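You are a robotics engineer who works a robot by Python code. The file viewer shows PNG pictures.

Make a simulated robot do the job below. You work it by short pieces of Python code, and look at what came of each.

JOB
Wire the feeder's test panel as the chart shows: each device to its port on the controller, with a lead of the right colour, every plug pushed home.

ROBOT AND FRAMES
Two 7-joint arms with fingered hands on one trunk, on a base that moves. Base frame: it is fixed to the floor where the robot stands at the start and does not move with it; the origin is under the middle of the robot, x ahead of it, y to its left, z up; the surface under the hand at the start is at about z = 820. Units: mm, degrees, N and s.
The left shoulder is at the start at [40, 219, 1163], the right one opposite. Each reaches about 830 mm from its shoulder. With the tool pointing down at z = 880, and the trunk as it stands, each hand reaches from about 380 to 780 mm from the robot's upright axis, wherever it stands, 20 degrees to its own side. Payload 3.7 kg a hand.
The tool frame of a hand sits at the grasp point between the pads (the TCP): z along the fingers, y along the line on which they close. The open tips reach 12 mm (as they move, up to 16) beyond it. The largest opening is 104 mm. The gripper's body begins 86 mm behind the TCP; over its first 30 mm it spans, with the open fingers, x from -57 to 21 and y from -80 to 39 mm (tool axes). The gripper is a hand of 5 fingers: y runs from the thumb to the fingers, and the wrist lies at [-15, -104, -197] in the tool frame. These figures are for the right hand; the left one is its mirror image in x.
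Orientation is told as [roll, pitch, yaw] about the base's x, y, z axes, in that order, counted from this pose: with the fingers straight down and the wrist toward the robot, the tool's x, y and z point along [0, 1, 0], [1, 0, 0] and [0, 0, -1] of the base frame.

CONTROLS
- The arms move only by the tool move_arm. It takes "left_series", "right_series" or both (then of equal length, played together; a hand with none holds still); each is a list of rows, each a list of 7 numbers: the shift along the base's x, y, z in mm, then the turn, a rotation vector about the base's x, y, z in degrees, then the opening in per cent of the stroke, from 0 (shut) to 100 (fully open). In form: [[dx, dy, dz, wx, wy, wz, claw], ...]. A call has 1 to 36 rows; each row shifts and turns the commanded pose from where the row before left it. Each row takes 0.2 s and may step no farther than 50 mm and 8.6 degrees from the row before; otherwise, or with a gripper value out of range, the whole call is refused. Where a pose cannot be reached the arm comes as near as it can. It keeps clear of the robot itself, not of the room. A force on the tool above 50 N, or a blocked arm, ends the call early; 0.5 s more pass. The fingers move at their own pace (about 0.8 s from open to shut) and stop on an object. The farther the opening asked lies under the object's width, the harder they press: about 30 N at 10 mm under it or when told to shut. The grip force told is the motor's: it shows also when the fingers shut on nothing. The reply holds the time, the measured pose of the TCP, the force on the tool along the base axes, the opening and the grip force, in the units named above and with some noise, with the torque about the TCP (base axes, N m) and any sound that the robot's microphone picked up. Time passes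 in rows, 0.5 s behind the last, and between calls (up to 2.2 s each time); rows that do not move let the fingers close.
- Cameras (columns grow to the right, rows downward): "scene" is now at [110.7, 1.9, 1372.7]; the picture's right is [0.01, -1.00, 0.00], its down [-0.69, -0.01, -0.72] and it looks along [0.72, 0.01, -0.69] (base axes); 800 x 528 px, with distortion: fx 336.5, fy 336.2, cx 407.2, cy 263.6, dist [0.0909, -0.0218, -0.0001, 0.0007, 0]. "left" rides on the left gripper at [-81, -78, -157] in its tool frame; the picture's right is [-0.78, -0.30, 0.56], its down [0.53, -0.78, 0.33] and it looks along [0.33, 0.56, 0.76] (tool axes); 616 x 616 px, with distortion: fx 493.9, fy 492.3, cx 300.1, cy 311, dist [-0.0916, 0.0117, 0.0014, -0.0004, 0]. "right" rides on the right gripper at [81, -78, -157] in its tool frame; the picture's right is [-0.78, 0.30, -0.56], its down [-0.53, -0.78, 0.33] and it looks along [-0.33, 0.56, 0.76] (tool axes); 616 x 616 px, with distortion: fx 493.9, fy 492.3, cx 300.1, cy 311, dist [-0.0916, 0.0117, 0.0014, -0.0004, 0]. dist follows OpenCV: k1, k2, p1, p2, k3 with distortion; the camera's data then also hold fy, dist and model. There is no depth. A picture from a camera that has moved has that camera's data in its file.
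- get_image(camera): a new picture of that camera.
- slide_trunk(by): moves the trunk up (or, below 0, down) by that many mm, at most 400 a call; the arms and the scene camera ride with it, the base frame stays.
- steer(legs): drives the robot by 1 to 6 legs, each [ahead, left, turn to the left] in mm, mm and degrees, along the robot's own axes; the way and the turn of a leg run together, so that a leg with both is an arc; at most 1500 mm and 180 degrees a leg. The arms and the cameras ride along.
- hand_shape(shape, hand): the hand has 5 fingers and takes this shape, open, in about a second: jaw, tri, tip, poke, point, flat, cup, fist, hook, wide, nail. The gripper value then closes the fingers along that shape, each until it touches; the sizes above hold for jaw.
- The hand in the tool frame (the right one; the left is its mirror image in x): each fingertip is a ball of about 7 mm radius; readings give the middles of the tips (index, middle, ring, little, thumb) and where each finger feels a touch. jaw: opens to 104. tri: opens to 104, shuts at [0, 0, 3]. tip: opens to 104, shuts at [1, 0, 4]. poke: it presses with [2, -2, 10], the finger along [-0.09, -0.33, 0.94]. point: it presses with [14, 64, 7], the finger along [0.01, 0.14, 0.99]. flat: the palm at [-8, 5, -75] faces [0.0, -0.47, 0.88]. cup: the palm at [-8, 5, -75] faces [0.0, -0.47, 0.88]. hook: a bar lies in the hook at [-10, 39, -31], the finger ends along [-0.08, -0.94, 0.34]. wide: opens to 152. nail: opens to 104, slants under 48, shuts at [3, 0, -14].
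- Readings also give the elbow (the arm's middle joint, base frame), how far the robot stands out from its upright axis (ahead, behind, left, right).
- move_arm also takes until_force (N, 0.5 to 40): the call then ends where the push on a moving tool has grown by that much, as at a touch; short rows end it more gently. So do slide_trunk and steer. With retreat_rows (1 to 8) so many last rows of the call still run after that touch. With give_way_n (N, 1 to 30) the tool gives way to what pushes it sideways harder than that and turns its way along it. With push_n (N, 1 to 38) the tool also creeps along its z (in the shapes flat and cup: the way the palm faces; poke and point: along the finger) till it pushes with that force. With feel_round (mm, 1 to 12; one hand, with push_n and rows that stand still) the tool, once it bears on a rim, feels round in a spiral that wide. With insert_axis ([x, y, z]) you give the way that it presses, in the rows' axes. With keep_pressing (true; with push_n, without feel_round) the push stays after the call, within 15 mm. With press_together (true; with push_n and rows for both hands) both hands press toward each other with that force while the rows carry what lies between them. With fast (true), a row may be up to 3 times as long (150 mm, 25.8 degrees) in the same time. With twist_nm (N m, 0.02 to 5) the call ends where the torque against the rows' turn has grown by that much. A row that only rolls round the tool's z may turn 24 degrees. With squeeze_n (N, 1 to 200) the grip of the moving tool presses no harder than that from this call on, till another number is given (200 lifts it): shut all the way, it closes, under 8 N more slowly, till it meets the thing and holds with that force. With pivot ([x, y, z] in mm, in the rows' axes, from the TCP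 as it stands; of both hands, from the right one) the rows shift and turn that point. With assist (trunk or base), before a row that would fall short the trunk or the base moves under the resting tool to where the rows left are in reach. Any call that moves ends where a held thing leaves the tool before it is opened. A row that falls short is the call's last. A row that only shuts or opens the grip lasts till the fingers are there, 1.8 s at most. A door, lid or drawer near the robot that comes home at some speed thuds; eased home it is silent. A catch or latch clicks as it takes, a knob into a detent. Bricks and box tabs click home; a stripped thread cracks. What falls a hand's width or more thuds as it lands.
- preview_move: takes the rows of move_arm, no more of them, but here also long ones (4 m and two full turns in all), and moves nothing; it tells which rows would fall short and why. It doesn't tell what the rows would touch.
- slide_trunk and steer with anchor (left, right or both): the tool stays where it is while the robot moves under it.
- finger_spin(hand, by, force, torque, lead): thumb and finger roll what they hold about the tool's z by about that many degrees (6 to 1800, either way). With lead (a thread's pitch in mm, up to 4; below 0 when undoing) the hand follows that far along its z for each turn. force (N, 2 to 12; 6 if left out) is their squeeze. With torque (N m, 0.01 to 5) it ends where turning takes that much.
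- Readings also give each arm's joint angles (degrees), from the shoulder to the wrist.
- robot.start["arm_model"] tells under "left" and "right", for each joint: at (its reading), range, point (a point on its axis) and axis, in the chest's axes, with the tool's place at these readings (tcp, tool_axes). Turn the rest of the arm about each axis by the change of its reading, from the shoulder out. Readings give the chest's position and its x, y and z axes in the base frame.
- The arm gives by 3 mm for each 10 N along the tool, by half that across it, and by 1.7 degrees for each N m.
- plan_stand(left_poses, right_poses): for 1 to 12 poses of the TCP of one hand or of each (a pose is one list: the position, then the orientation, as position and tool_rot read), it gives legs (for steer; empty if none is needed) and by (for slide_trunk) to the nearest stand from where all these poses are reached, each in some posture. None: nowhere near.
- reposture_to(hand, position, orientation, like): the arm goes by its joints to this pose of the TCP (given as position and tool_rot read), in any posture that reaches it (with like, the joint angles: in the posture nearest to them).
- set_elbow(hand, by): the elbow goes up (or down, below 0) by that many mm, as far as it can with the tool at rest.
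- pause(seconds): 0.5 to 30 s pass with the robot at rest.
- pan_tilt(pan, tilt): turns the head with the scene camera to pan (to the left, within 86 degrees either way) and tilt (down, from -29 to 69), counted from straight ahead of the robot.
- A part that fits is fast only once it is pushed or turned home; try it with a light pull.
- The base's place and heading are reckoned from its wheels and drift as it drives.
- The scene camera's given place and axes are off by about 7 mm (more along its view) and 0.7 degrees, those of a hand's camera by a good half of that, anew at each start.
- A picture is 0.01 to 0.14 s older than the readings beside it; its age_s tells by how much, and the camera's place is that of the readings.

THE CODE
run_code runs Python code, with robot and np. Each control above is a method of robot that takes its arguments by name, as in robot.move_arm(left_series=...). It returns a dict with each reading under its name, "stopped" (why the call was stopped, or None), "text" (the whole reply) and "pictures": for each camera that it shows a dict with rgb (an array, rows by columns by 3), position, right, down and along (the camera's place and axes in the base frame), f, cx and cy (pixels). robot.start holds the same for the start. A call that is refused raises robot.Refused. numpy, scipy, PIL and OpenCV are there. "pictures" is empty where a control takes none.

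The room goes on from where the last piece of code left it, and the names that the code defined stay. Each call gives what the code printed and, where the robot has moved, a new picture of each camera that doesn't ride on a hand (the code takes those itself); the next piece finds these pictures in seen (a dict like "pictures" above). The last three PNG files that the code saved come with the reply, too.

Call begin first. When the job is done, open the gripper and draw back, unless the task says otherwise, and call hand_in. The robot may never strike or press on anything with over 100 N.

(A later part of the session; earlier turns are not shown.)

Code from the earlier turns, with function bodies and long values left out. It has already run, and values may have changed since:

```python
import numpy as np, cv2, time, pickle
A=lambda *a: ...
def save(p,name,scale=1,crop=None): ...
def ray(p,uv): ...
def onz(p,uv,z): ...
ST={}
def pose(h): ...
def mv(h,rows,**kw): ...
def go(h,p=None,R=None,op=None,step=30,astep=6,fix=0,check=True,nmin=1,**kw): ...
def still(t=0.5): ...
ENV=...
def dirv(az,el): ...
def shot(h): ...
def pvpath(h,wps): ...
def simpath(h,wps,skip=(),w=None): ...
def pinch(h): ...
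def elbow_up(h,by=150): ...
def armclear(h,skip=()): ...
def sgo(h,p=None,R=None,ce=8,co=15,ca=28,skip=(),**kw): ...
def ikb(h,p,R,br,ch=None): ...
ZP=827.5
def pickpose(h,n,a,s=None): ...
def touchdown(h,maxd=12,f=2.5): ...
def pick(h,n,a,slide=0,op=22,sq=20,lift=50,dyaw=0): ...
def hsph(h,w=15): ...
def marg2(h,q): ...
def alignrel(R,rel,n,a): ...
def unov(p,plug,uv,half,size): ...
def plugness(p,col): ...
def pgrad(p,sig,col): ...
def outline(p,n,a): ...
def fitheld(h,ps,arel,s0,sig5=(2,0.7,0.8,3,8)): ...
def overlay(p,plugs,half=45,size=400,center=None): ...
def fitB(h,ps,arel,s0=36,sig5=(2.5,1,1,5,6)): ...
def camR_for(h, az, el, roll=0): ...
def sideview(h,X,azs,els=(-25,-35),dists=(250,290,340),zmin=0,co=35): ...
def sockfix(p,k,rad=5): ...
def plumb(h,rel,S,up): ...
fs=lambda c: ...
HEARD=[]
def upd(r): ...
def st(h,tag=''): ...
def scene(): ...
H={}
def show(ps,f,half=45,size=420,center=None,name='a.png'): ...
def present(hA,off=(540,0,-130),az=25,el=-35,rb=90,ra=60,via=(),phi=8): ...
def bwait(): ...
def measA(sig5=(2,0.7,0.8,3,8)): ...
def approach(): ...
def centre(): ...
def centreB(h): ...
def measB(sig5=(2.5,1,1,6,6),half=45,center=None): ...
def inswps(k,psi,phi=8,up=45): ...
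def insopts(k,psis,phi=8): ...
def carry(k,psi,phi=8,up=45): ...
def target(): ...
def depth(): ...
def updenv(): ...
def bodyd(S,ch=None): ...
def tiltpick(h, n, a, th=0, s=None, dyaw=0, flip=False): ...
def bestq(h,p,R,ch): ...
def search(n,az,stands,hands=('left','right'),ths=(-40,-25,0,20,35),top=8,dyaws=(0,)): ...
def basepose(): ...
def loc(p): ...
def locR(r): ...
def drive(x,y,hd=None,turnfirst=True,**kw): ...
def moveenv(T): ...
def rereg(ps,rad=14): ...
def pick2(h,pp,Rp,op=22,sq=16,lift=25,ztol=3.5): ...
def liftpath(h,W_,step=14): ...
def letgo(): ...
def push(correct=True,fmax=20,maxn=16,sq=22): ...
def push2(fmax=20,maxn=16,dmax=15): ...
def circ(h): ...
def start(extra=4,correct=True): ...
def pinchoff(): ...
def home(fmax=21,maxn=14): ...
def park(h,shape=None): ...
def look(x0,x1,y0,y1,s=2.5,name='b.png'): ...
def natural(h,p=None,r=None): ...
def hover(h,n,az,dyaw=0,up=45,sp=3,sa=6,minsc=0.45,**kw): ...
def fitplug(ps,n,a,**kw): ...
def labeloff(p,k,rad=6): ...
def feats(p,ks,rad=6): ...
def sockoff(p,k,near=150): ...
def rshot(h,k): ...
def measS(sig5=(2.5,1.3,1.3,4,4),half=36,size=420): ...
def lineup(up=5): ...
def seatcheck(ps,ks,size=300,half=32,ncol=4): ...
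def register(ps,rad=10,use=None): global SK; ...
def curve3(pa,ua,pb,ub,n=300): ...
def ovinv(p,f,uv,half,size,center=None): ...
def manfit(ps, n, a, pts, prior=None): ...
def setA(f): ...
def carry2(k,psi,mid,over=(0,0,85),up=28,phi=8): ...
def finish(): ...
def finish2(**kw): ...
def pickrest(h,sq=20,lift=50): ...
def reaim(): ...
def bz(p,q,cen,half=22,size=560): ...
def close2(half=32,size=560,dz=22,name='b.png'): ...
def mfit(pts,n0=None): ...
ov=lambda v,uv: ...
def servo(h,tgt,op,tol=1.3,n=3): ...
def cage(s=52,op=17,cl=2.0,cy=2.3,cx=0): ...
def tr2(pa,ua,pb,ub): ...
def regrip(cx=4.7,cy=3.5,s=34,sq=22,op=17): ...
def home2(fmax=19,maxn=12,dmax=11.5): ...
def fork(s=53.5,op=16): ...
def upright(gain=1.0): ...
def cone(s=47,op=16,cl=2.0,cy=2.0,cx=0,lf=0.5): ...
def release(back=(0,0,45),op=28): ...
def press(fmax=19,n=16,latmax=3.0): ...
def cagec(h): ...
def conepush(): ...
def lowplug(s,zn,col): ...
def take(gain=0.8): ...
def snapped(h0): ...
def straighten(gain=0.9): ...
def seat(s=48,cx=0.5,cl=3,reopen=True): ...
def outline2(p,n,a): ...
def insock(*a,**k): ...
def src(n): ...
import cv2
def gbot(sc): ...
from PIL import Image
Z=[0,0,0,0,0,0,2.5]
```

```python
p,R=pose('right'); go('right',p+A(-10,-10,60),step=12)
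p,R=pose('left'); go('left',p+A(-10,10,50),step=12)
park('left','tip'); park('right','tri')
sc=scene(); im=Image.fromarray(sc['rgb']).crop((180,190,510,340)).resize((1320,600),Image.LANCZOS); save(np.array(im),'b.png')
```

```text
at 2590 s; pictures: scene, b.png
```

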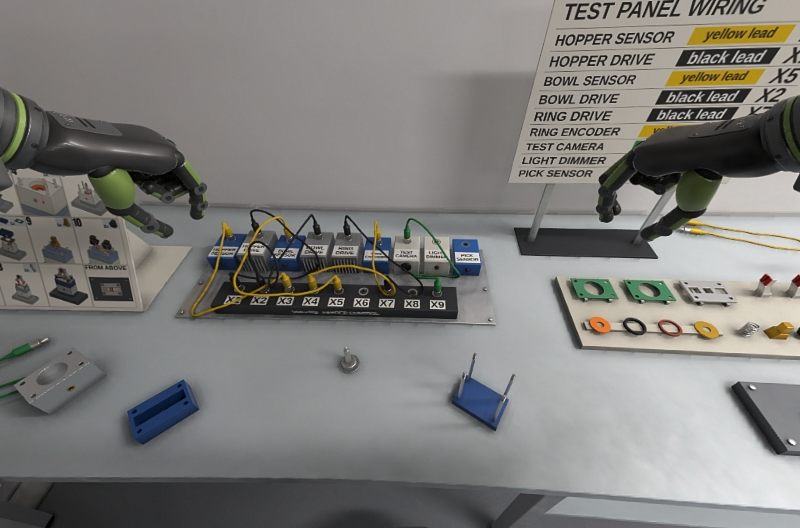

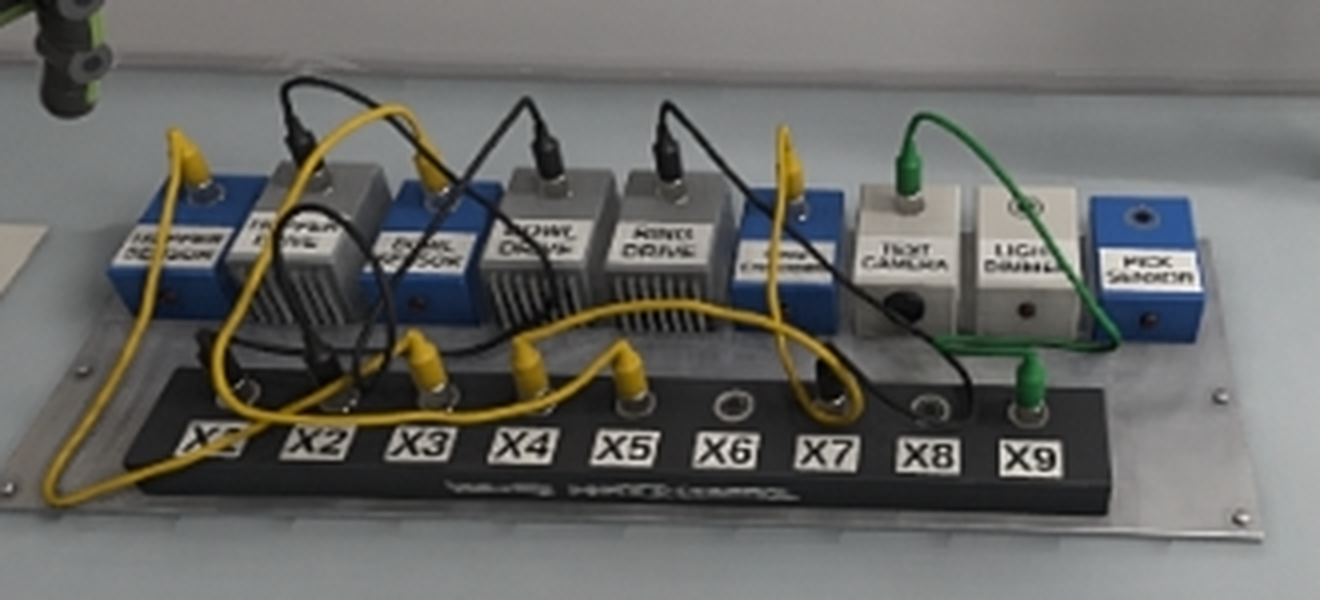

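```python
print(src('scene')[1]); print([ (k,ST[k]) for k in ST if 'stand' in k or 'pan' in k or 'out' in k])
print(ST['text'][:1500])
r=upd(robot.pan_tilt(pan=50,tilt=45))
sc=look(300,760,480,1080,s=1.8)
```

```text
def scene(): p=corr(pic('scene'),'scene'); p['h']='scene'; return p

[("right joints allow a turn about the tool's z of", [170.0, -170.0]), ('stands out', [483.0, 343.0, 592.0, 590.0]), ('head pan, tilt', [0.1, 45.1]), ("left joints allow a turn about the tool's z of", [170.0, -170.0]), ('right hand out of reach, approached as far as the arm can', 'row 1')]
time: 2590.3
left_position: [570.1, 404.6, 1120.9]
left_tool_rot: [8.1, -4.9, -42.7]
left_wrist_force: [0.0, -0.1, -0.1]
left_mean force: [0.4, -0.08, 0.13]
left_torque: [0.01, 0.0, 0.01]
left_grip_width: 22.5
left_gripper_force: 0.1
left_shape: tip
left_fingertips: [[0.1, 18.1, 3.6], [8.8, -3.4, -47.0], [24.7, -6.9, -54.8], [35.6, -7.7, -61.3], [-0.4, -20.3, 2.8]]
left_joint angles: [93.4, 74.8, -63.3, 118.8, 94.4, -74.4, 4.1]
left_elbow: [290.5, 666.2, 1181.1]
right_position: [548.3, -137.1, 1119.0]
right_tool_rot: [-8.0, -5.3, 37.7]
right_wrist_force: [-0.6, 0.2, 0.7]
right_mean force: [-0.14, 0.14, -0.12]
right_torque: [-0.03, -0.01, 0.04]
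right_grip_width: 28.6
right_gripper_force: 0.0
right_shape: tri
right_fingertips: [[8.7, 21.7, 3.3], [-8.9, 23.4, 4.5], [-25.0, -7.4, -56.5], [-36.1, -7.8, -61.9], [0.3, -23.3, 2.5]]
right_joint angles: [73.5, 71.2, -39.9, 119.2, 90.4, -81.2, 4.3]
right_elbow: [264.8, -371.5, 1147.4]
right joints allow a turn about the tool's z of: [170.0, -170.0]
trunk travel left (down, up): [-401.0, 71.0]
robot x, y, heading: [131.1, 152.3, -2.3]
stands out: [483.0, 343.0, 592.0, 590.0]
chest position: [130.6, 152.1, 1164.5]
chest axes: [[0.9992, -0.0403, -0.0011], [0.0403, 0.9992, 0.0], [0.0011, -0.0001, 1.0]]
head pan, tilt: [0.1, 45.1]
at 2592 s; pictures: scene, b.png
```

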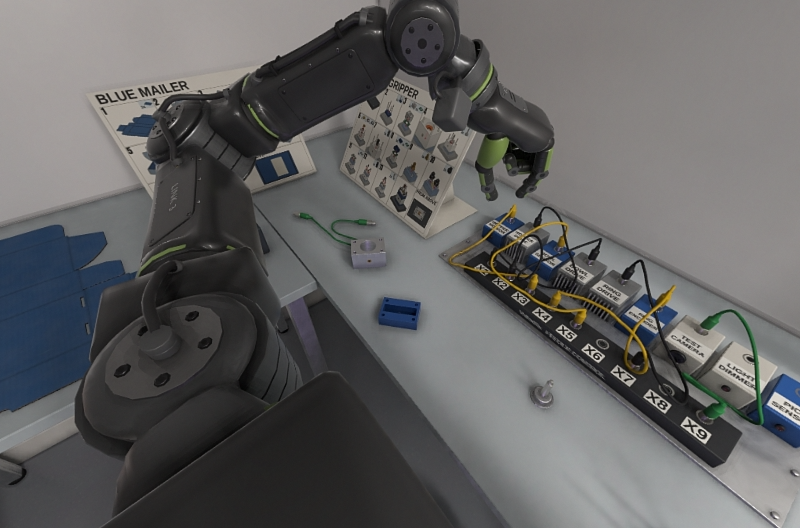

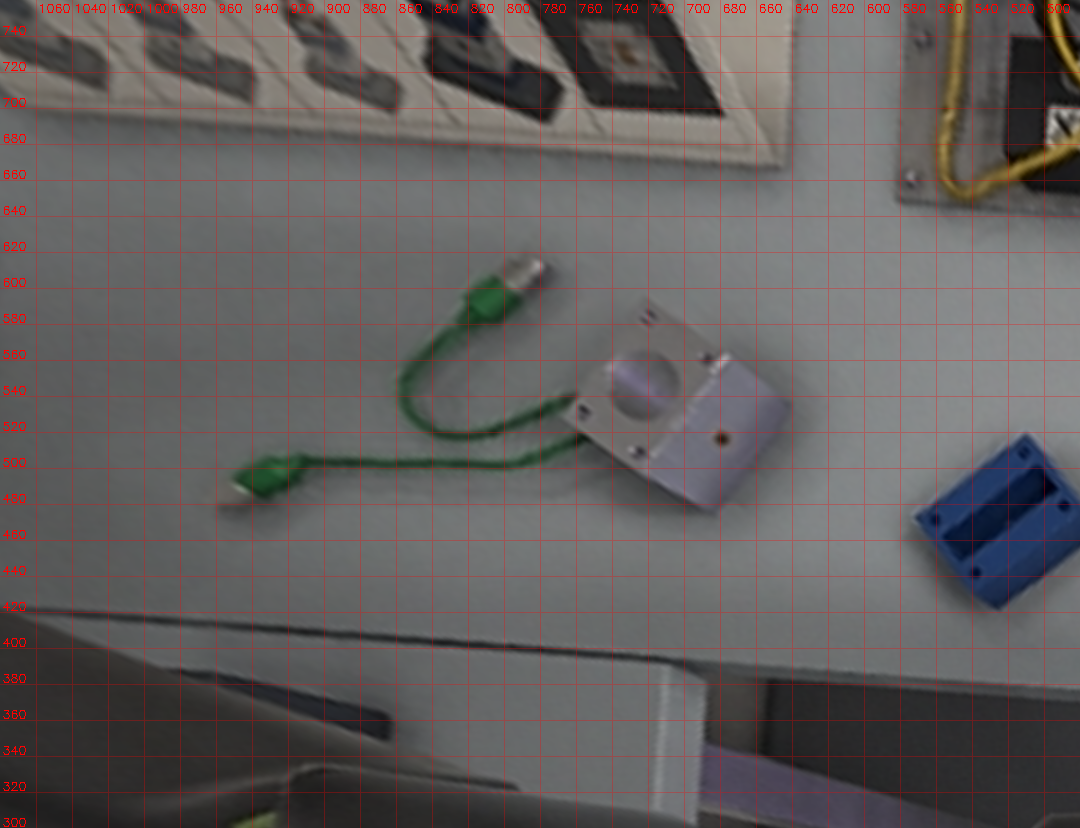

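```python
drive(128,305,-2.3)
r=upd(robot.pan_tilt(pan=0,tilt=45)); T=rereg([scene()])
r=upd(robot.pan_tilt(pan=50,tilt=45))
pp,Rp=pickpose('left',A(478,957,ZP),dirv(120,0)); print(pp)
W_=[(A(520,750,1080),locR((0,0,-10))),(pp+A(0,0,135),Rp),(pp,Rp)]
print(pvpath('left',W_),simpath('left',W_,skip=('table',)))
print(ENV['card'],ENV['alu'],ENV['jig'],ENV['sup1'],ENV['sup2'],ENV['bowl'])
```

```text
base [124.9, 303.2, -2.2] None
reg 12 [-0.53 -3.07 -0.11] res 0.1 0.41
[487.52 941.71 832.99]
ok ((np.float64(144.57247601363937), 'alu'), (np.float64(234.58375096522104), 'alu'), np.float64(328.20553505824927))
(array([755.09, 837.57, 953.  ]), array([  5., 205., 152.]), array([[ 0.86,  0.05,  0.51],
       [-0.05,  1.  , -0.03],
       [-0.51,  0.  ,  0.86]])) (array([528.35, 677.27, 838.  ]), array([50., 50., 20.]), array([[ 1.  ,  0.05,  0.  ],
       [-0.05,  1.  ,  0.  ],
       [ 0.  ,  0.  ,  1.  ]])) (array([ 423.9 , -471.14,  835.  ]), array([58., 85., 17.]), array([[ 1.  ,  0.06,  0.  ],
       [-0.06,  1.  ,  0.  ],
       [ 0.  ,  0.  ,  1.  ]])) (array([786.94, 833.89, 850.  ]), array([ 72., 140.,  30.]), array([[ 1.  ,  0.05,  0.  ],
       [-0.05,  1.  ,  0.  ],
       [ 0.  ,  0.  ,  1.  ]])) (array([786.94, 833.89, 915.  ]), array([ 42., 140.,  40.]), array([[ 1.  ,  0.05,  0.  ],
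       [-0.05,  1.  ,  0.  ],
       [ 0.  ,  0.  ,  1.  ]])) (array([  528.23, -1032.32,   880.  ]), array([200., 200., 110.]), array([[ 1.  ,  0.04,  0.  ],
       [-0.04,  1.  ,  0.  ],
       [ 0.  ,  0.  ,  1.  ]]))
at 2597 s; pictures: scene
```

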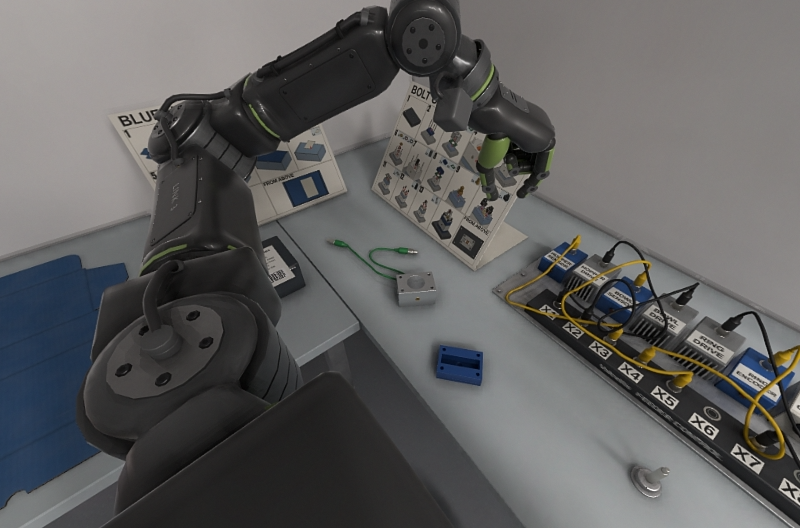

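```python
sc=scene(); print([onz(sc,u,885).round(0) for u in [(275,237),(303,272),(272,288)]], onz(sc,(305,287),820).round(0))
c=onz(sc,(275,262),885); ENV['bbox']=(A(c[0],c[1],855),A(65,75,40),np.eye(3))
n=onz(sc,(328,241),ZP); print(n)
sgo('left',A(520,750,1080),locR((0,0,-10)))
PL=hover('left',(478,954),120,sp=6,sa=8)
```

```text
[array([372., 981., 885.]), array([362., 845., 885.]), array([297., 847., 885.])] [363. 866. 820.]
[480.11 952.99 827.5 ]
plug [480.1 957.4 827.5] [116.2   0. ] 0.7
at 2604 s; pictures: scene, h.png
```

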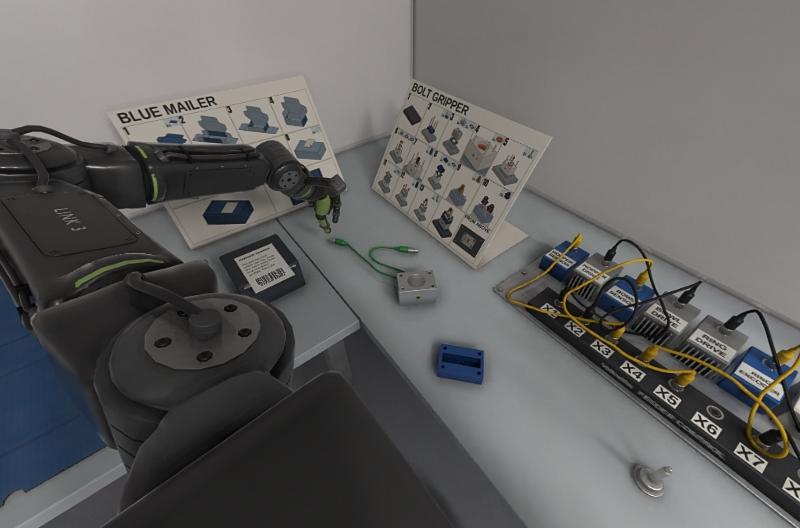

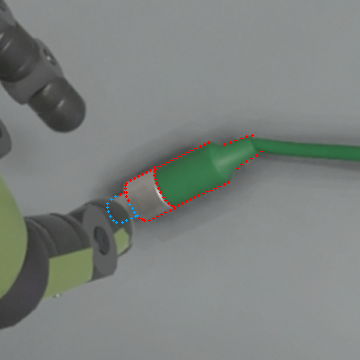

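```python
pick('left',*PL,sq=20)
W_=[(A(490,945,1000),locR((0,-10,15))),(A(500,930,1130),locR((0,-25,0)))]
liftpath('left',W_)
still(); p=shot('left'); save(p['rgb'],'a.png')
```

```text
touch True 833.6 [[-3.5, 19.6, 12.9], None, None, None, None]
left p [489.1, 941.0, 833.4] rot [-0.1, 0.5, 26.5] F [0.9, 0.5, 2.0] w 7.2 gf 20.3 q [69, 102, -99, 90, 75, -26, 30] stop None
[[-2.0, 7.7, 5.1], None, None, None, [-0.9, -6.3, 2.2]]
left p [487.9, 941.4, 881.3] rot [0.0, 0.4, 26.3] F [-0.6, -0.2, 0.1] w 7.0 gf 19.5 q [70, 106, -91, 92, 79, -35, 24] stop None
[[-1.7, 7.5, 3.5], None, None, None, [-1.2, -6.2, 3.2]]
ok ((np.float64(55.023961158652014), 'bbox'), (np.float64(163.42585444307701), 'bbox'), np.float64(328.2057023942311))
 [491.0, 944.0, 999.8] [-0.2, -0.3, -0.1] w 6.7 gf 19.9 [[-1.7, 5.7, 4.3], [-1.7, -8.1, 3.2]] 
 [499.4, 931.3, 1131.6] [-0.3, 0.0, 0.8] w 6.7 gf 20.3 [[-1.5, 7.2, 3.7], [-0.6, -6.2, 2.1]]
at 2617 s; pictures: scene, a.png
```

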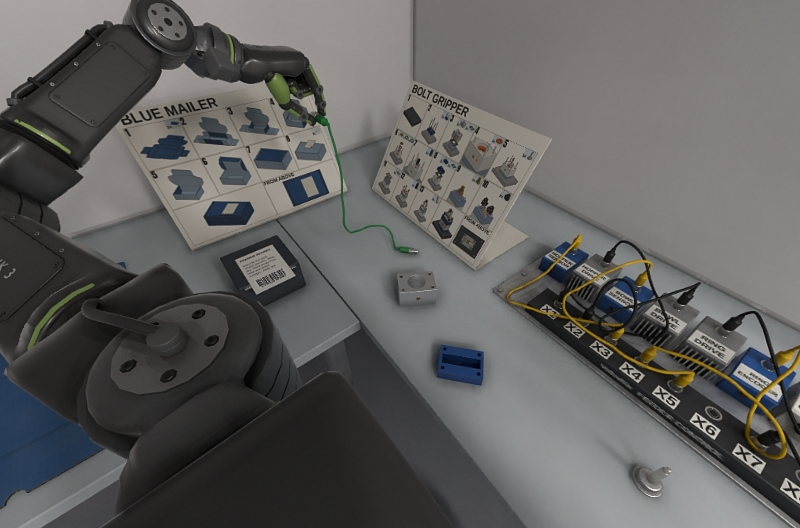

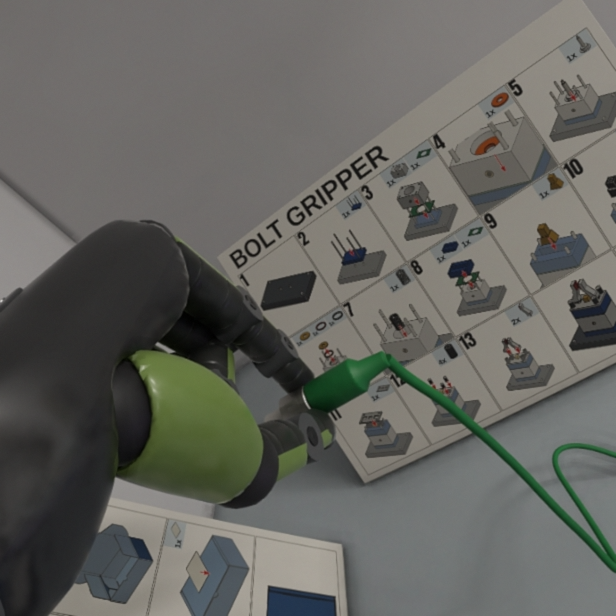

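```python
p=shot('left'); pp_,R_=pose('left')
n0=pp_+R_@A(15,0,3.5); a0=R_@A(1,0,0)
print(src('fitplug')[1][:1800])
im=Image.fromarray(p['rgb']).crop((230,300,430,480)).resize((800,720),Image.LANCZOS); save(np.array(im),'a.png')
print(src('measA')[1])
```

```text
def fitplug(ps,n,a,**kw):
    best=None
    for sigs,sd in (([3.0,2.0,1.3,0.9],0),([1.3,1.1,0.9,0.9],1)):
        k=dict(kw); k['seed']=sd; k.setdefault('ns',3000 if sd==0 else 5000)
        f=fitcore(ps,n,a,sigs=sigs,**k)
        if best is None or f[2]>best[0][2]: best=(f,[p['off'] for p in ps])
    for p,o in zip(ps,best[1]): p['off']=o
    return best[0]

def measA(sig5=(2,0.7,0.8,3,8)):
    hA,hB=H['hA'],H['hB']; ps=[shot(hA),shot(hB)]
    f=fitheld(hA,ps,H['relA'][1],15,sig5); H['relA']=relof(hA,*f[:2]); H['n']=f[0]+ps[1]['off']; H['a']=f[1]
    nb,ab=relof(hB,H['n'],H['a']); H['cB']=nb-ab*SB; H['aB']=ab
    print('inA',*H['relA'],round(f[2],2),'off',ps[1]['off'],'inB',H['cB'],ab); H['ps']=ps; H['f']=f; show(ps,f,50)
at 2618 s; pictures: a.png
```

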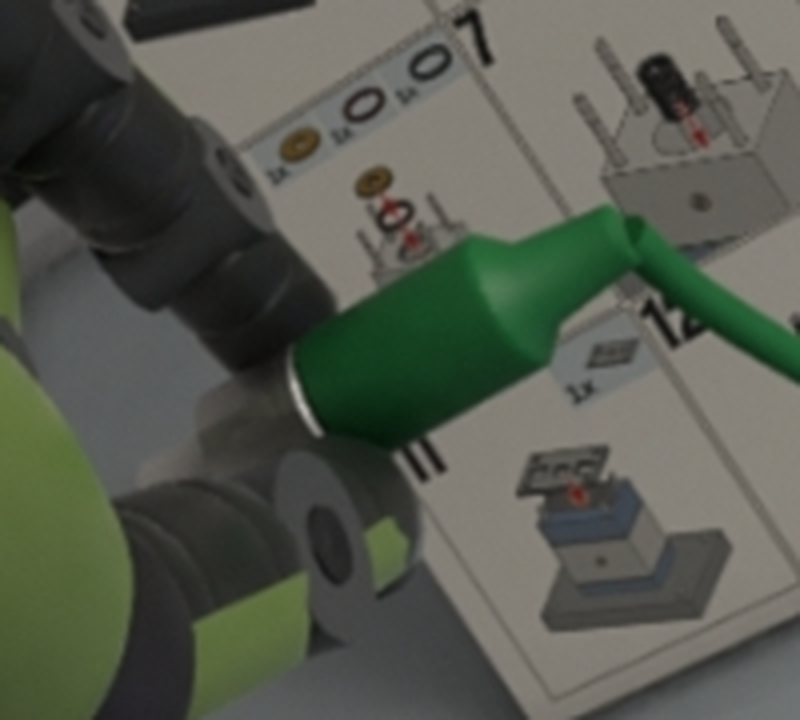

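```python
W_=[(A(545,905,1270),locR((0,-42,-8))),(A(550,890,1360),locR((0,-52,-12))),(A(540,860,1440),locR((0,-58,-15)))]
liftpath('left',W_,step=11)
still(2)
```

```text
ok ((np.float64(255.72197515582548), 'bbox'), (np.float64(223.6834066421427), 'bbox'), np.float64(328.205738267418))
 [544.3, 902.2, 1269.0] [0.0, 0.1, -0.7] w 6.6 gf 19.9 [[-1.1, 7.1, 4.1], [-1.8, -6.8, 2.9]] 
 [549.5, 891.8, 1359.3] [-0.4, 0.1, -0.5] w 6.6 gf 19.4 [[-1.2, 7.4, 4.1], [-1.1, -7.0, 2.7]] 
 [539.5, 860.2, 1441.9] [-0.6, -0.9, -0.7] w 6.4 gf 20.0 [[-1.5, 7.2, 3.5], [-1.4, -6.8, 3.4]]
at 2630 s; pictures: scene
```

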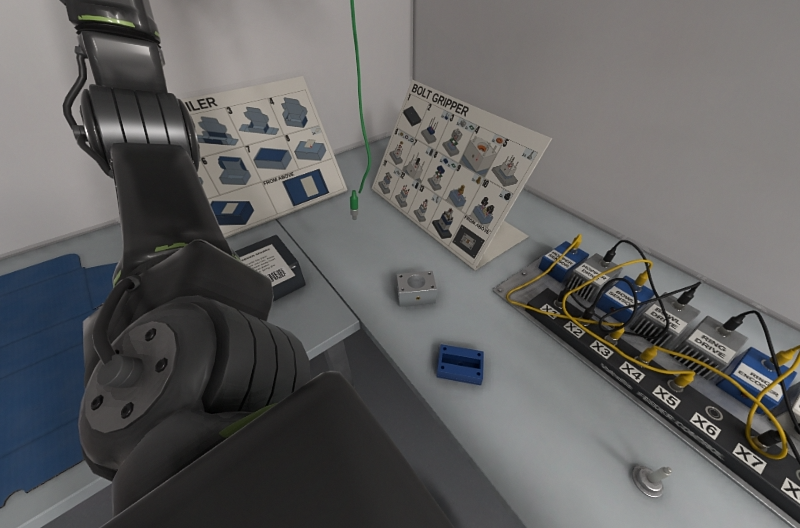

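```python
W_=[(A(560,700,1435),locR((0,-58,-20))),(A(570,520,1430),locR((0,-58,-25)))]
liftpath('left',W_,step=11)
r=upd(robot.pan_tilt(pan=0,tilt=45))
drive(128,150,-2.3); st('left')
still(1.0); T=rereg([scene()])
```

```text
ok ((np.float64(413.48062182275737), 'card'), (np.float64(227.36235000476466), 'bbox'), np.float64(328.20571424402175))
 [560.8, 699.0, 1434.4] [0.5, 0.7, -0.6] w 6.5 gf 20.0 [[-1.3, 6.3, 3.9], [-1.5, -8.6, 2.8]] 
 [569.2, 519.3, 1429.1] [-0.2, -0.1, -0.4] w 6.5 gf 19.9 [[-0.9, 6.1, 3.9], [-0.7, -8.4, 2.9]] 
base [128.0, 147.8, -2.6] None
 [572.3, 363.6, 1430.9] [-0.1, -0.6, 0.1] w 6.7 gf 20.2 [[-1.1, 6.7, 4.0], [0.1, -7.2, 2.8]] 
reg 10 [-0.01  0.76 -0.07] res 0.04 0.34
at 2647 s; pictures: scene
```

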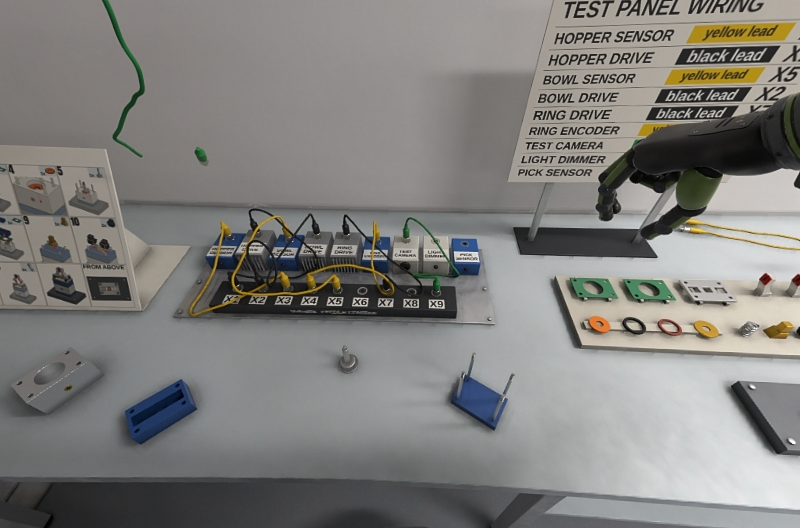

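```python
ims=[]
for i in range(6):
    sc=scene(); ims.append(sc['rgb'][:400,:400]); 
    still(0.5); st('left'); 
save(np.vstack([np.hstack(ims[:3]),np.hstack(ims[3:])]),'a.png'); print(HEARD[-3:])
```

```text
[573.2, 364.8, 1428.9] [0.1, -0.19, -0.57] w 6.6 gf 20.6 [[-1.0, 6.7, 3.3], [-1.4, -6.8, 2.6]] 
 [573.2, 364.8, 1428.9] [-0.23, 0.05, -0.02] w 6.6 gf 20.2 [[-0.5, 6.7, 4.0], [-0.7, -6.6, 3.3]] 
 [573.2, 364.8, 1428.9] [0.01, 0.19, -0.48] w 6.6 gf 19.8 [[-0.7, 6.7, 4.2], [-0.6, -6.6, 3.7]] 
 [573.2, 364.8, 1428.9] [0.17, 0.08, -0.55] w 6.6 gf 19.7 [[-1.6, 7.1, 4.1], [-1.1, -6.6, 3.6]] 
 [573.2, 364.8, 1428.9] [0.14, -0.11, -0.7] w 6.6 gf 19.3 [[-0.4, 6.8, 4.4], [-1.4, -6.9, 2.9]] 
 [573.1, 364.8, 1428.9] [0.11, 0.12, -0.4] w 6.6 gf 20.5 [[-0.6, 7.0, 4.6], [-0.7, -7.1, 2.8]] 
[(2263.6, 'snap'), (2457.7, 'snap'), (2571.0, 'snap')]
at 2657 s; pictures: scene, a.png
```

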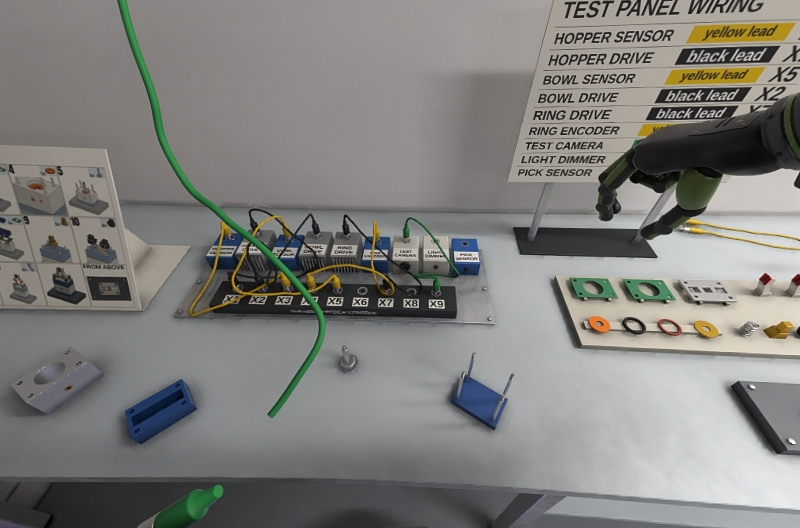

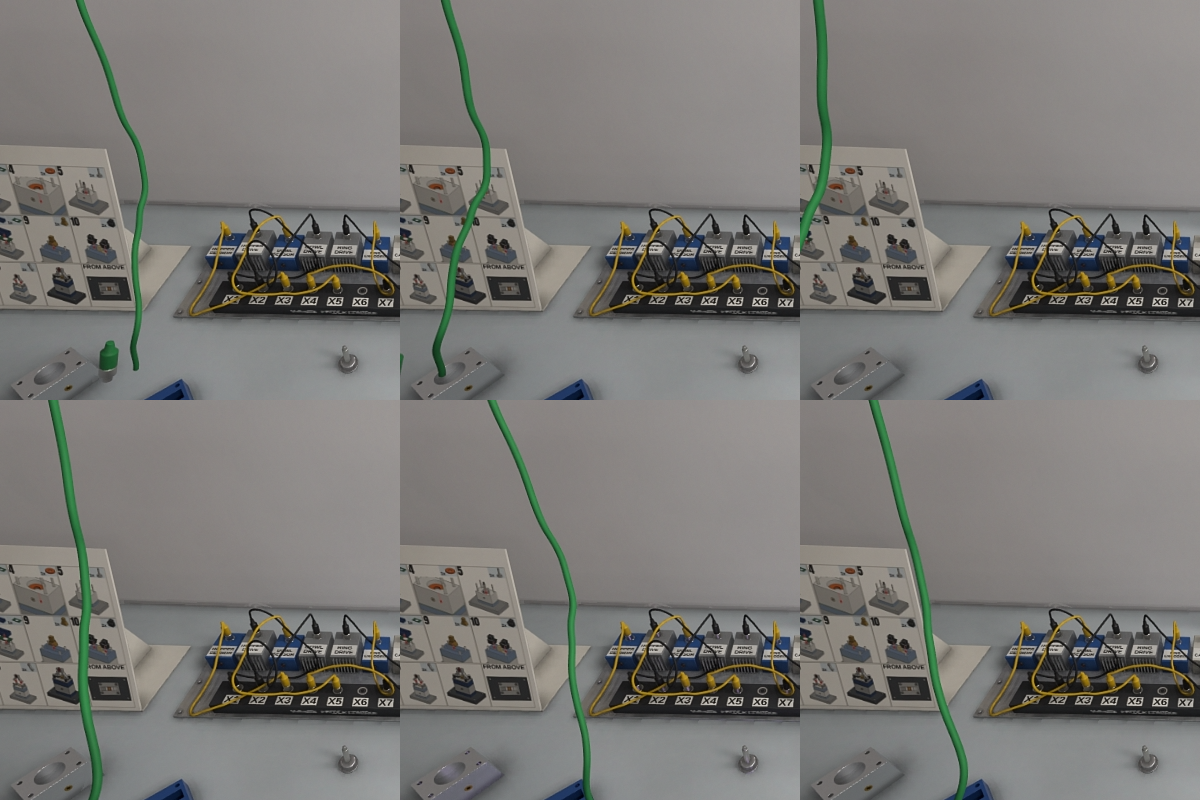

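```python
still(8); st('left')
ims=[]; ts=[]
for i in range(8):
    r=robot.get_image(camera='scene'); ims.append(cv2.resize(r['pictures']['scene']['rgb'],(400,264),interpolation=cv2.INTER_AREA)); ts.append(r.get('time'))
print(ts)
save(np.vstack([np.hstack(ims[:4]),np.hstack(ims[4:])]),'a.png'); print(HEARD[-3:])
```

```text
[573.1, 364.8, 1429.0] [0.07, -0.01, -0.46] w 6.1 gf 20.2 [[-1.3, 5.9, 4.0], [-1.0, -7.3, 2.6]] 
[None, None, None, None, None, None, None, None]
[(2263.6, 'snap'), (2457.7, 'snap'), (2571.0, 'snap')]
at 2671 s; pictures: scene, a.png
```

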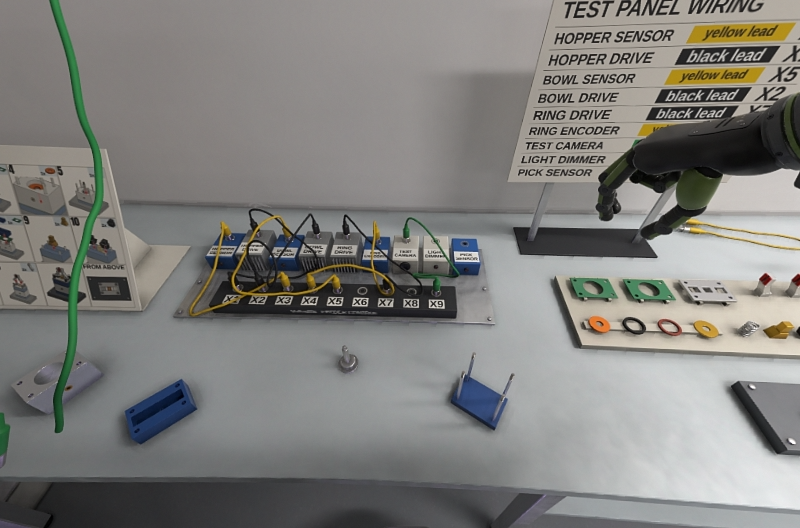

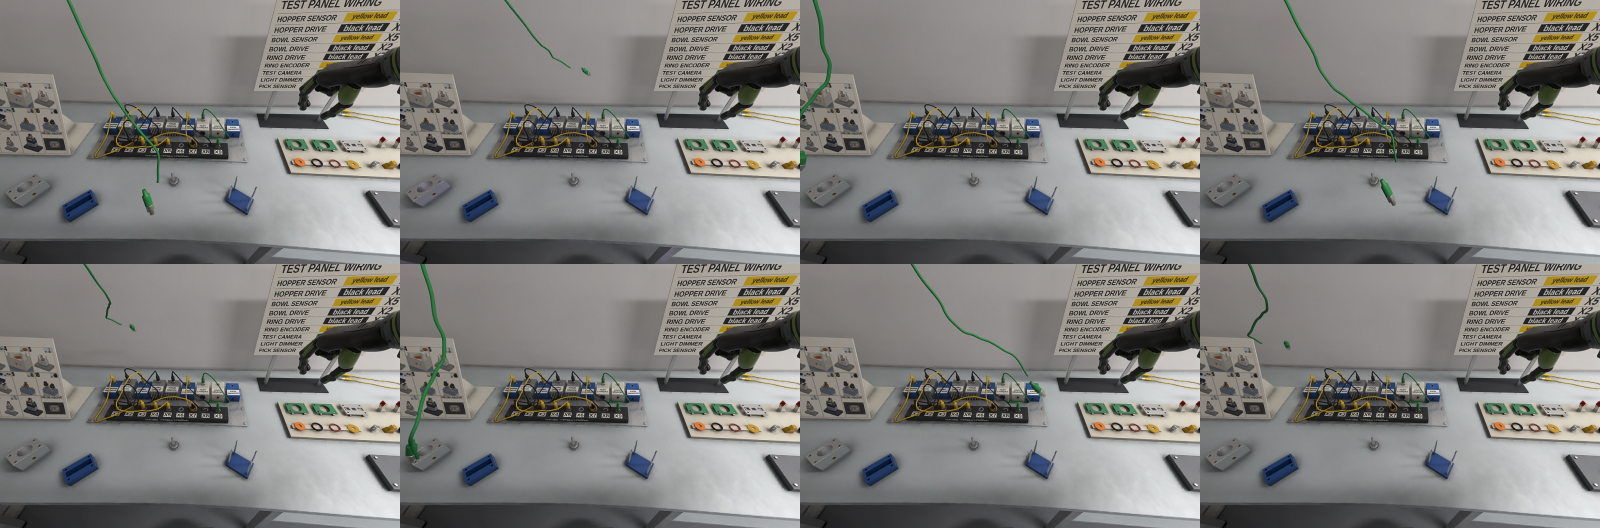

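```python
print(ENV['wall'],ENV['chart'])
p,R=pose('left')
W_=[(A(680,335,1485),R),(A(830,320,1485),R)]
print(pvpath('left',W_))
def film(n=8,name='a.png',cam='scene'):
    ims=[]
    for i in range(n):
        r=robot.get_image(camera=cam); im=r['pictures'][cam]['rgb']; ims.append(cv2.resize(im,(400,264) if cam=='scene' else (300,300),interpolation=cv2.INTER_AREA))
    save(np.vstack([np.hstack(ims[i:i+4]) for i in range(0,n,4)]),name)
if pvpath('left',W_)=='ok':
    for w in W_: go('left',*w,step=22)
    st('left'); still(2); st('left'); film(8); print(HEARD[-2:])
```

```text
(array([1085.94,  -42.76, 1000.  ]), array([ 100., 2000., 1000.]), array([[ 1.  ,  0.08,  0.  ],
       [-0.08,  1.  ,  0.  ],
       [ 0.  ,  0.  ,  1.  ]])) (array([ 847.29, -290.29, 1130.  ]), array([ 15., 205., 145.]), array([[ 1.  ,  0.05,  0.  ],
       [-0.05,  1.  ,  0.  ],
       [ 0.  ,  0.  ,  1.  ]]))
ok
 [829.9, 320.5, 1485.0] [-1.0, 1.0, -1.1] w 6.1 gf 20.2 [[-1.0, 7.1, 3.2], [-0.4, -7.2, 2.2]] 
 [828.6, 319.2, 1484.8] [0.12, -0.17, -0.28] w 6.1 gf 19.8 [[-1.0, 7.7, 3.7], [-1.0, -7.1, 3.5]] 
[(2457.7, 'snap'), (2571.0, 'snap')]
at 2685 s; pictures: scene, a.png
```

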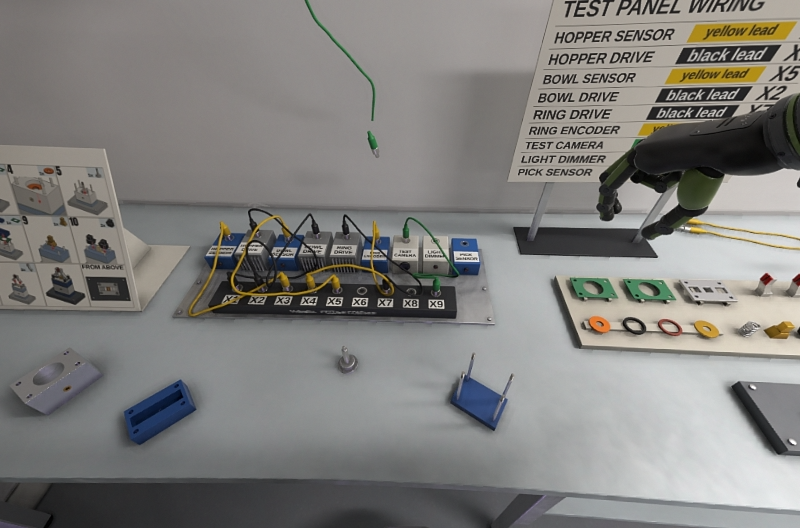

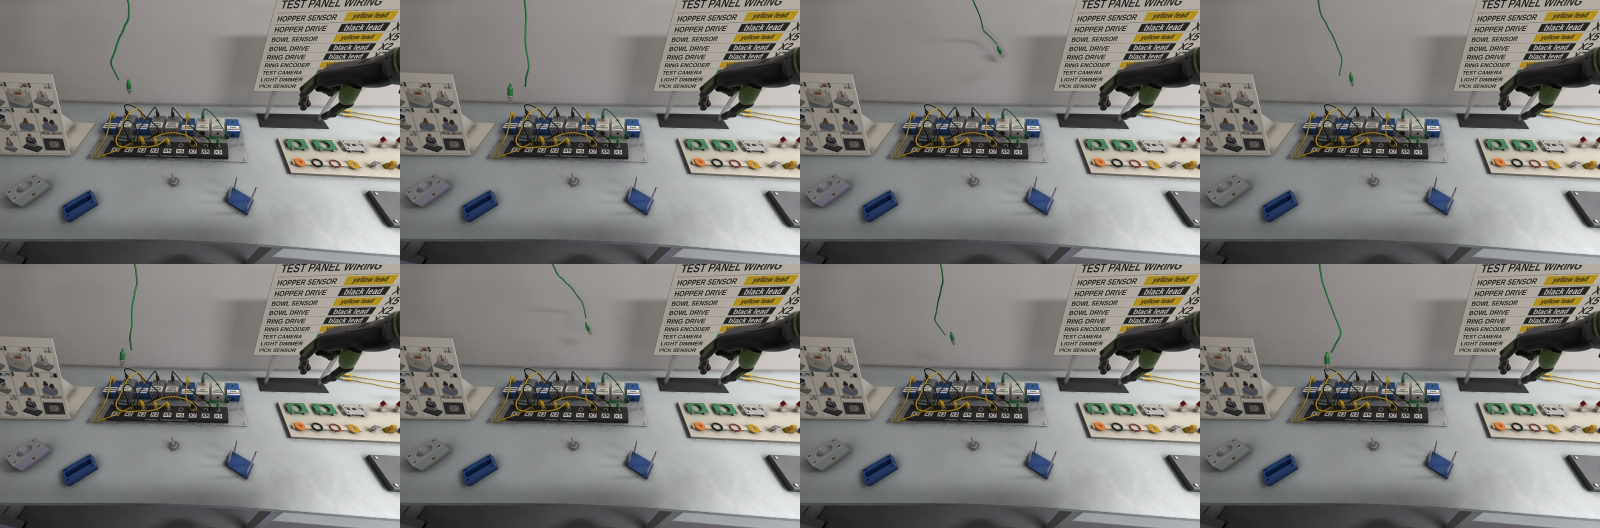

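```python
p,R=pose('left')
for x in (900,930,950,970):
    for yaw in (-25,0,15):
        for pit in (-58,-75):
            W_=[(A(x,340,1470),locR((0,pit,yaw)))]
            print(x,yaw,pit,pvpath('left',W_)[:100],simpath('left',W_)[0])
```

```text
900 -25 -58 2 rows: hort: row 2 (row 2: the arm is stretched; short by 27.0 mm and 0.0 degrees; the last pose is (np.float64(100.09191522181112), 'wall')
900 -25 -75 ok (np.float64(102.16603404939212), 'wall')
900 0 -58 ok (np.float64(99.40495048439121), 'wall')
900 0 -75 ok (np.float64(101.65660825166088), 'wall')
900 15 -58 ok (np.float64(99.78102569119247), 'wall')
900 15 -75 ok (np.float64(101.93549070631445), 'wall')
930 -25 -58 3 rows: hort: row 2, 3 (row 2: the arm is stretched; short by 24.0 mm and 0.0 degrees; no clear post (np.float64(70.189038237976), 'wall')
930 -25 -75 3 rows: hort: row 3 (row 3: the arm is stretched; short by 29.0 mm and 5.0 degrees; the last pose is (np.float64(72.26315706555701), 'wall')
930 0 -58 4 rows: hort: row 4 (row 4: the arm is stretched; short by 17.0 mm and 4.0 degrees; the last pose is (np.float64(69.50207350055584), 'wall')
930 0 -75 ok (np.float64(71.75373126782551), 'wall')
930 15 -58 6 rows: hort: row 6 (row 6: the arm is stretched; short by 15.0 mm and 5.0 degrees; the last pose is (np.float64(69.87814870735755), 'wall')
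930 15 -75 ok (np.float64(72.03261372247908), 'wall')
950 -25 -58 3 rows: hort: row 2, 3 (row 2: the arm is stretched; short by 37.0 mm and 0.0 degrees; no clear post (np.float64(50.25378691541886), 'wall')
950 -25 -75 3 rows: hort: row 2, 3 (row 2: the arm is stretched; short by 14.0 mm and 2.0 degrees; no clear post (np.float64(52.32790574299986), 'wall')
950 0 -58 4 rows: hort: row 3, 4 (row 3: the arm is stretched; short by 13.0 mm and 3.0 degrees; no clear post (np.float64(49.566822177998716), 'wall')
950 0 -75 ok (np.float64(51.81847994526839), 'wall')
950 15 -58 6 rows: hort: row 5, 6 (row 5: the arm is stretched; short by 14.0 mm and 5.0 degrees; no clear post (np.float64(49.94289738480043), 'wall')
950 15 -75 6 rows: hort: row 6 (row 6: the arm is stretched; short by 6.0 mm and 2.0 degrees; the last pose is  (np.float64(52.09736239992219), 'wall')
970 -25 -58 4 rows: hort: row 2, 3, 4 (row 2: the arm is stretched; short by 28.0 mm and 0.0 degrees; no clear p (np.float64(30.318535592862418), 'wall')
970 -25 -75 4 rows: hort: row 2, 3, 4 (row 2: the arm is stretched; short by 8.0 mm and 1.0 degrees; no clear po (np.float64(32.39265442044339), 'wall')
970 0 -58 4 rows: hort: row 3, 4 (row 3: the arm is stretched; short by 34.0 mm and 6.0 degrees; no clear post (np.float64(29.631570855442277), 'wall')
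970 0 -75 4 rows: hort: row 4 (row 4: the arm is stretched; short by 33.0 mm and 7.0 degrees; no clear posture (np.float64(31.883228622711925), 'wall')
970 15 -58 6 rows: hort: row 4, 5, 6 (row 4: the arm is stretched; short by 10.0 mm and 2.0 degrees; no clear p (np.float64(30.007646062243964), 'wall')
970 15 -75 6 rows: hort: row 5, 6 (row 5: the arm is stretched; short by 3.0 mm and 1.0 degrees; no clear postu (np.float64(32.16211107736527), 'wall')
at 2696 s; pictures: scene
```

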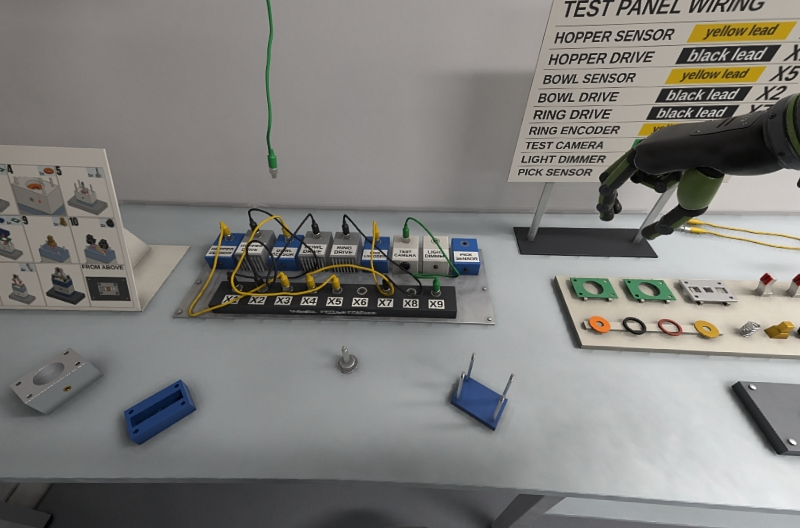

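```python
film(8); st('left')
```

```text
[828.6, 319.2, 1484.8] [0.12, -0.17, -0.28] w 6.1 gf 19.8 [[-1.0, 7.7, 3.7], [-1.0, -7.1, 3.5]]
at 2701 s; pictures: a.png
```

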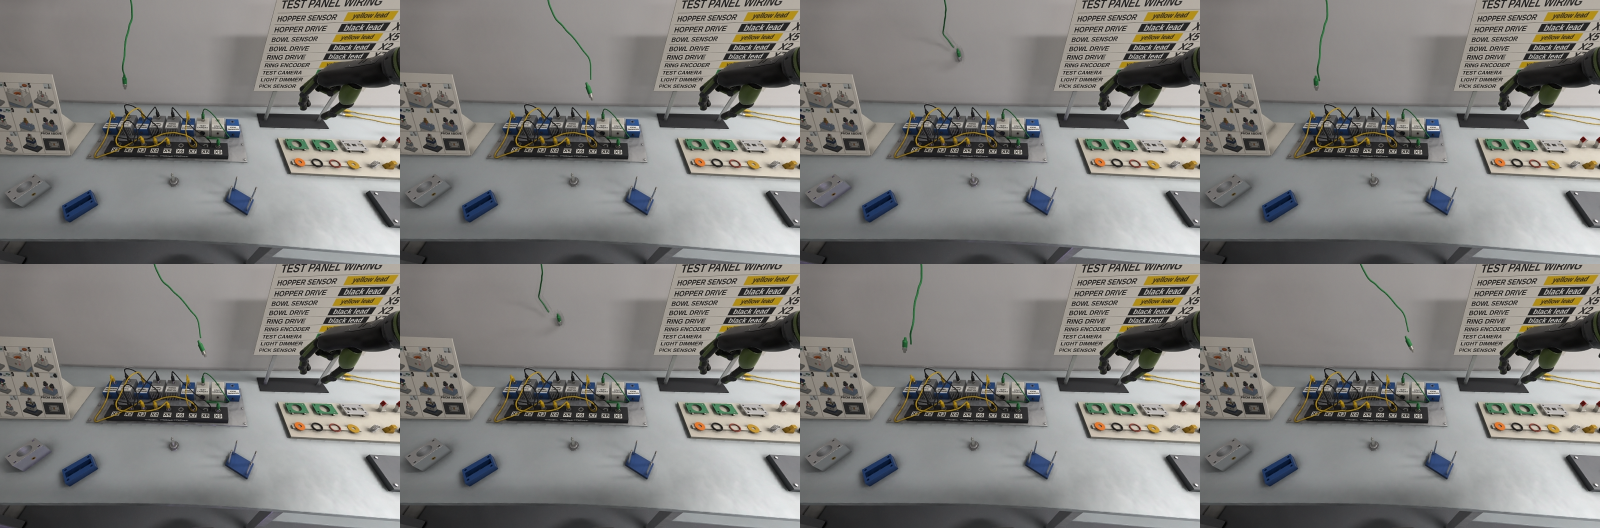

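```python
W_=[(A(880,335,1475),locR((0,-70,-8))),(A(945,340,1470),locR((0,-75,0)))]
print(pvpath('left',W_))
for w in W_: go('left',*w,step=12,astep=3,check=False)
st('left'); still(3); st('left'); film(8)
```

```text
ok
 [945.8, 338.3, 1472.1] [-0.4, 0.4, -1.3] w 6.1 gf 20.1 [[-1.1, 7.3, 3.7], [-0.8, -6.6, 3.0]] 
 [946.0, 338.7, 1471.9] [0.05, -0.13, -0.42] w 6.1 gf 20.3 [[-1.3, 6.3, 3.6], [-1.8, -6.6, 3.4]]
at 2715 s; pictures: scene, a.png
```

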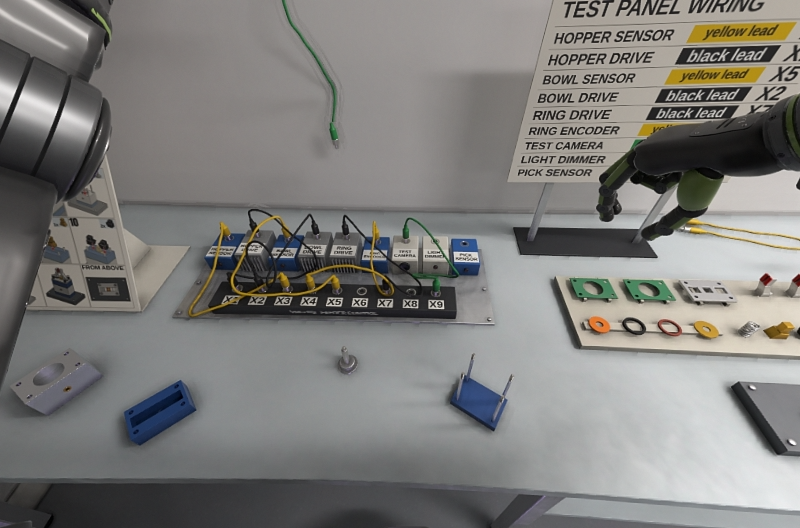

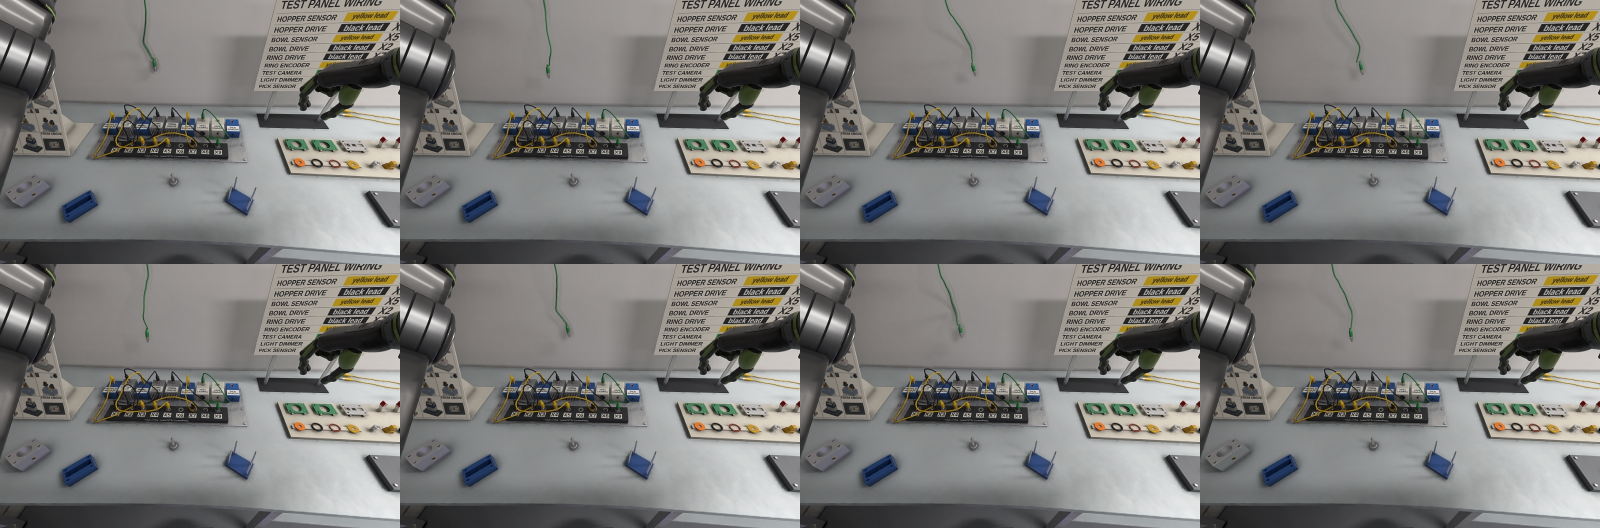

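```python
import time as _t
def plugpos(pc,Hp,L=455,ymax=205):
    im=pc['rgb'].astype(int); m=(im[...,1]>im[...,0]+25)&(im[...,1]>im[...,2]+10)
    m[ymax:]=0; m[:,500:]=0
    ys,xs=np.nonzero(m)
    if len(ys)<5: return None
    i=ys>ys.max()-8; uv=(xs[i].mean(),ys[i].mean()); d=ray(pc,uv); o=A(pc['position'])-Hp
    b=o@d; disc=b*b-(o@o-L*L); t=-b+np.sqrt(max(disc,0)); t2=-b-np.sqrt(max(disc,0))
    return uv,(o+d*t)[:2],(o+d*t2)[:2]
pcs0=[scene() for i in range(6)]
mv('left',[[-21,0,0,0,0,0,0]]*7); t0=ST['time']
pcs=[scene() for i in range(16)]
mv('left',[[21,0,0,0,0,0,0]]*7); print(ST['time']-t0); st('left')
for pc in pcs0+pcs:
    r=plugpos(pc,A(800,295,1470)); print(np.round(r[0]) if r else None,end=' ')
```

```text
8.900000000000091
 [944.9, 339.1, 1473.1] [0.1, -0.6, 0.2] w 7.0 gf 19.9 [[-0.9, 6.8, 3.8], [0.6, -7.0, 2.9]] 
[327. 135.] [333. 132.] [297. 133.] [319. 141.] [343. 131.] [293. 130.] [301. 196.] [361. 147.] [256. 157.] [297. 200.] [372. 143.] [247. 153.] [282. 201.] [376. 135.] [232. 151.] [292. 201.] [374. 124.] [223. 146.] [297. 201.] [372. 116.] [197. 166.] [334. 201.]
at 2732 s; pictures: scene
```

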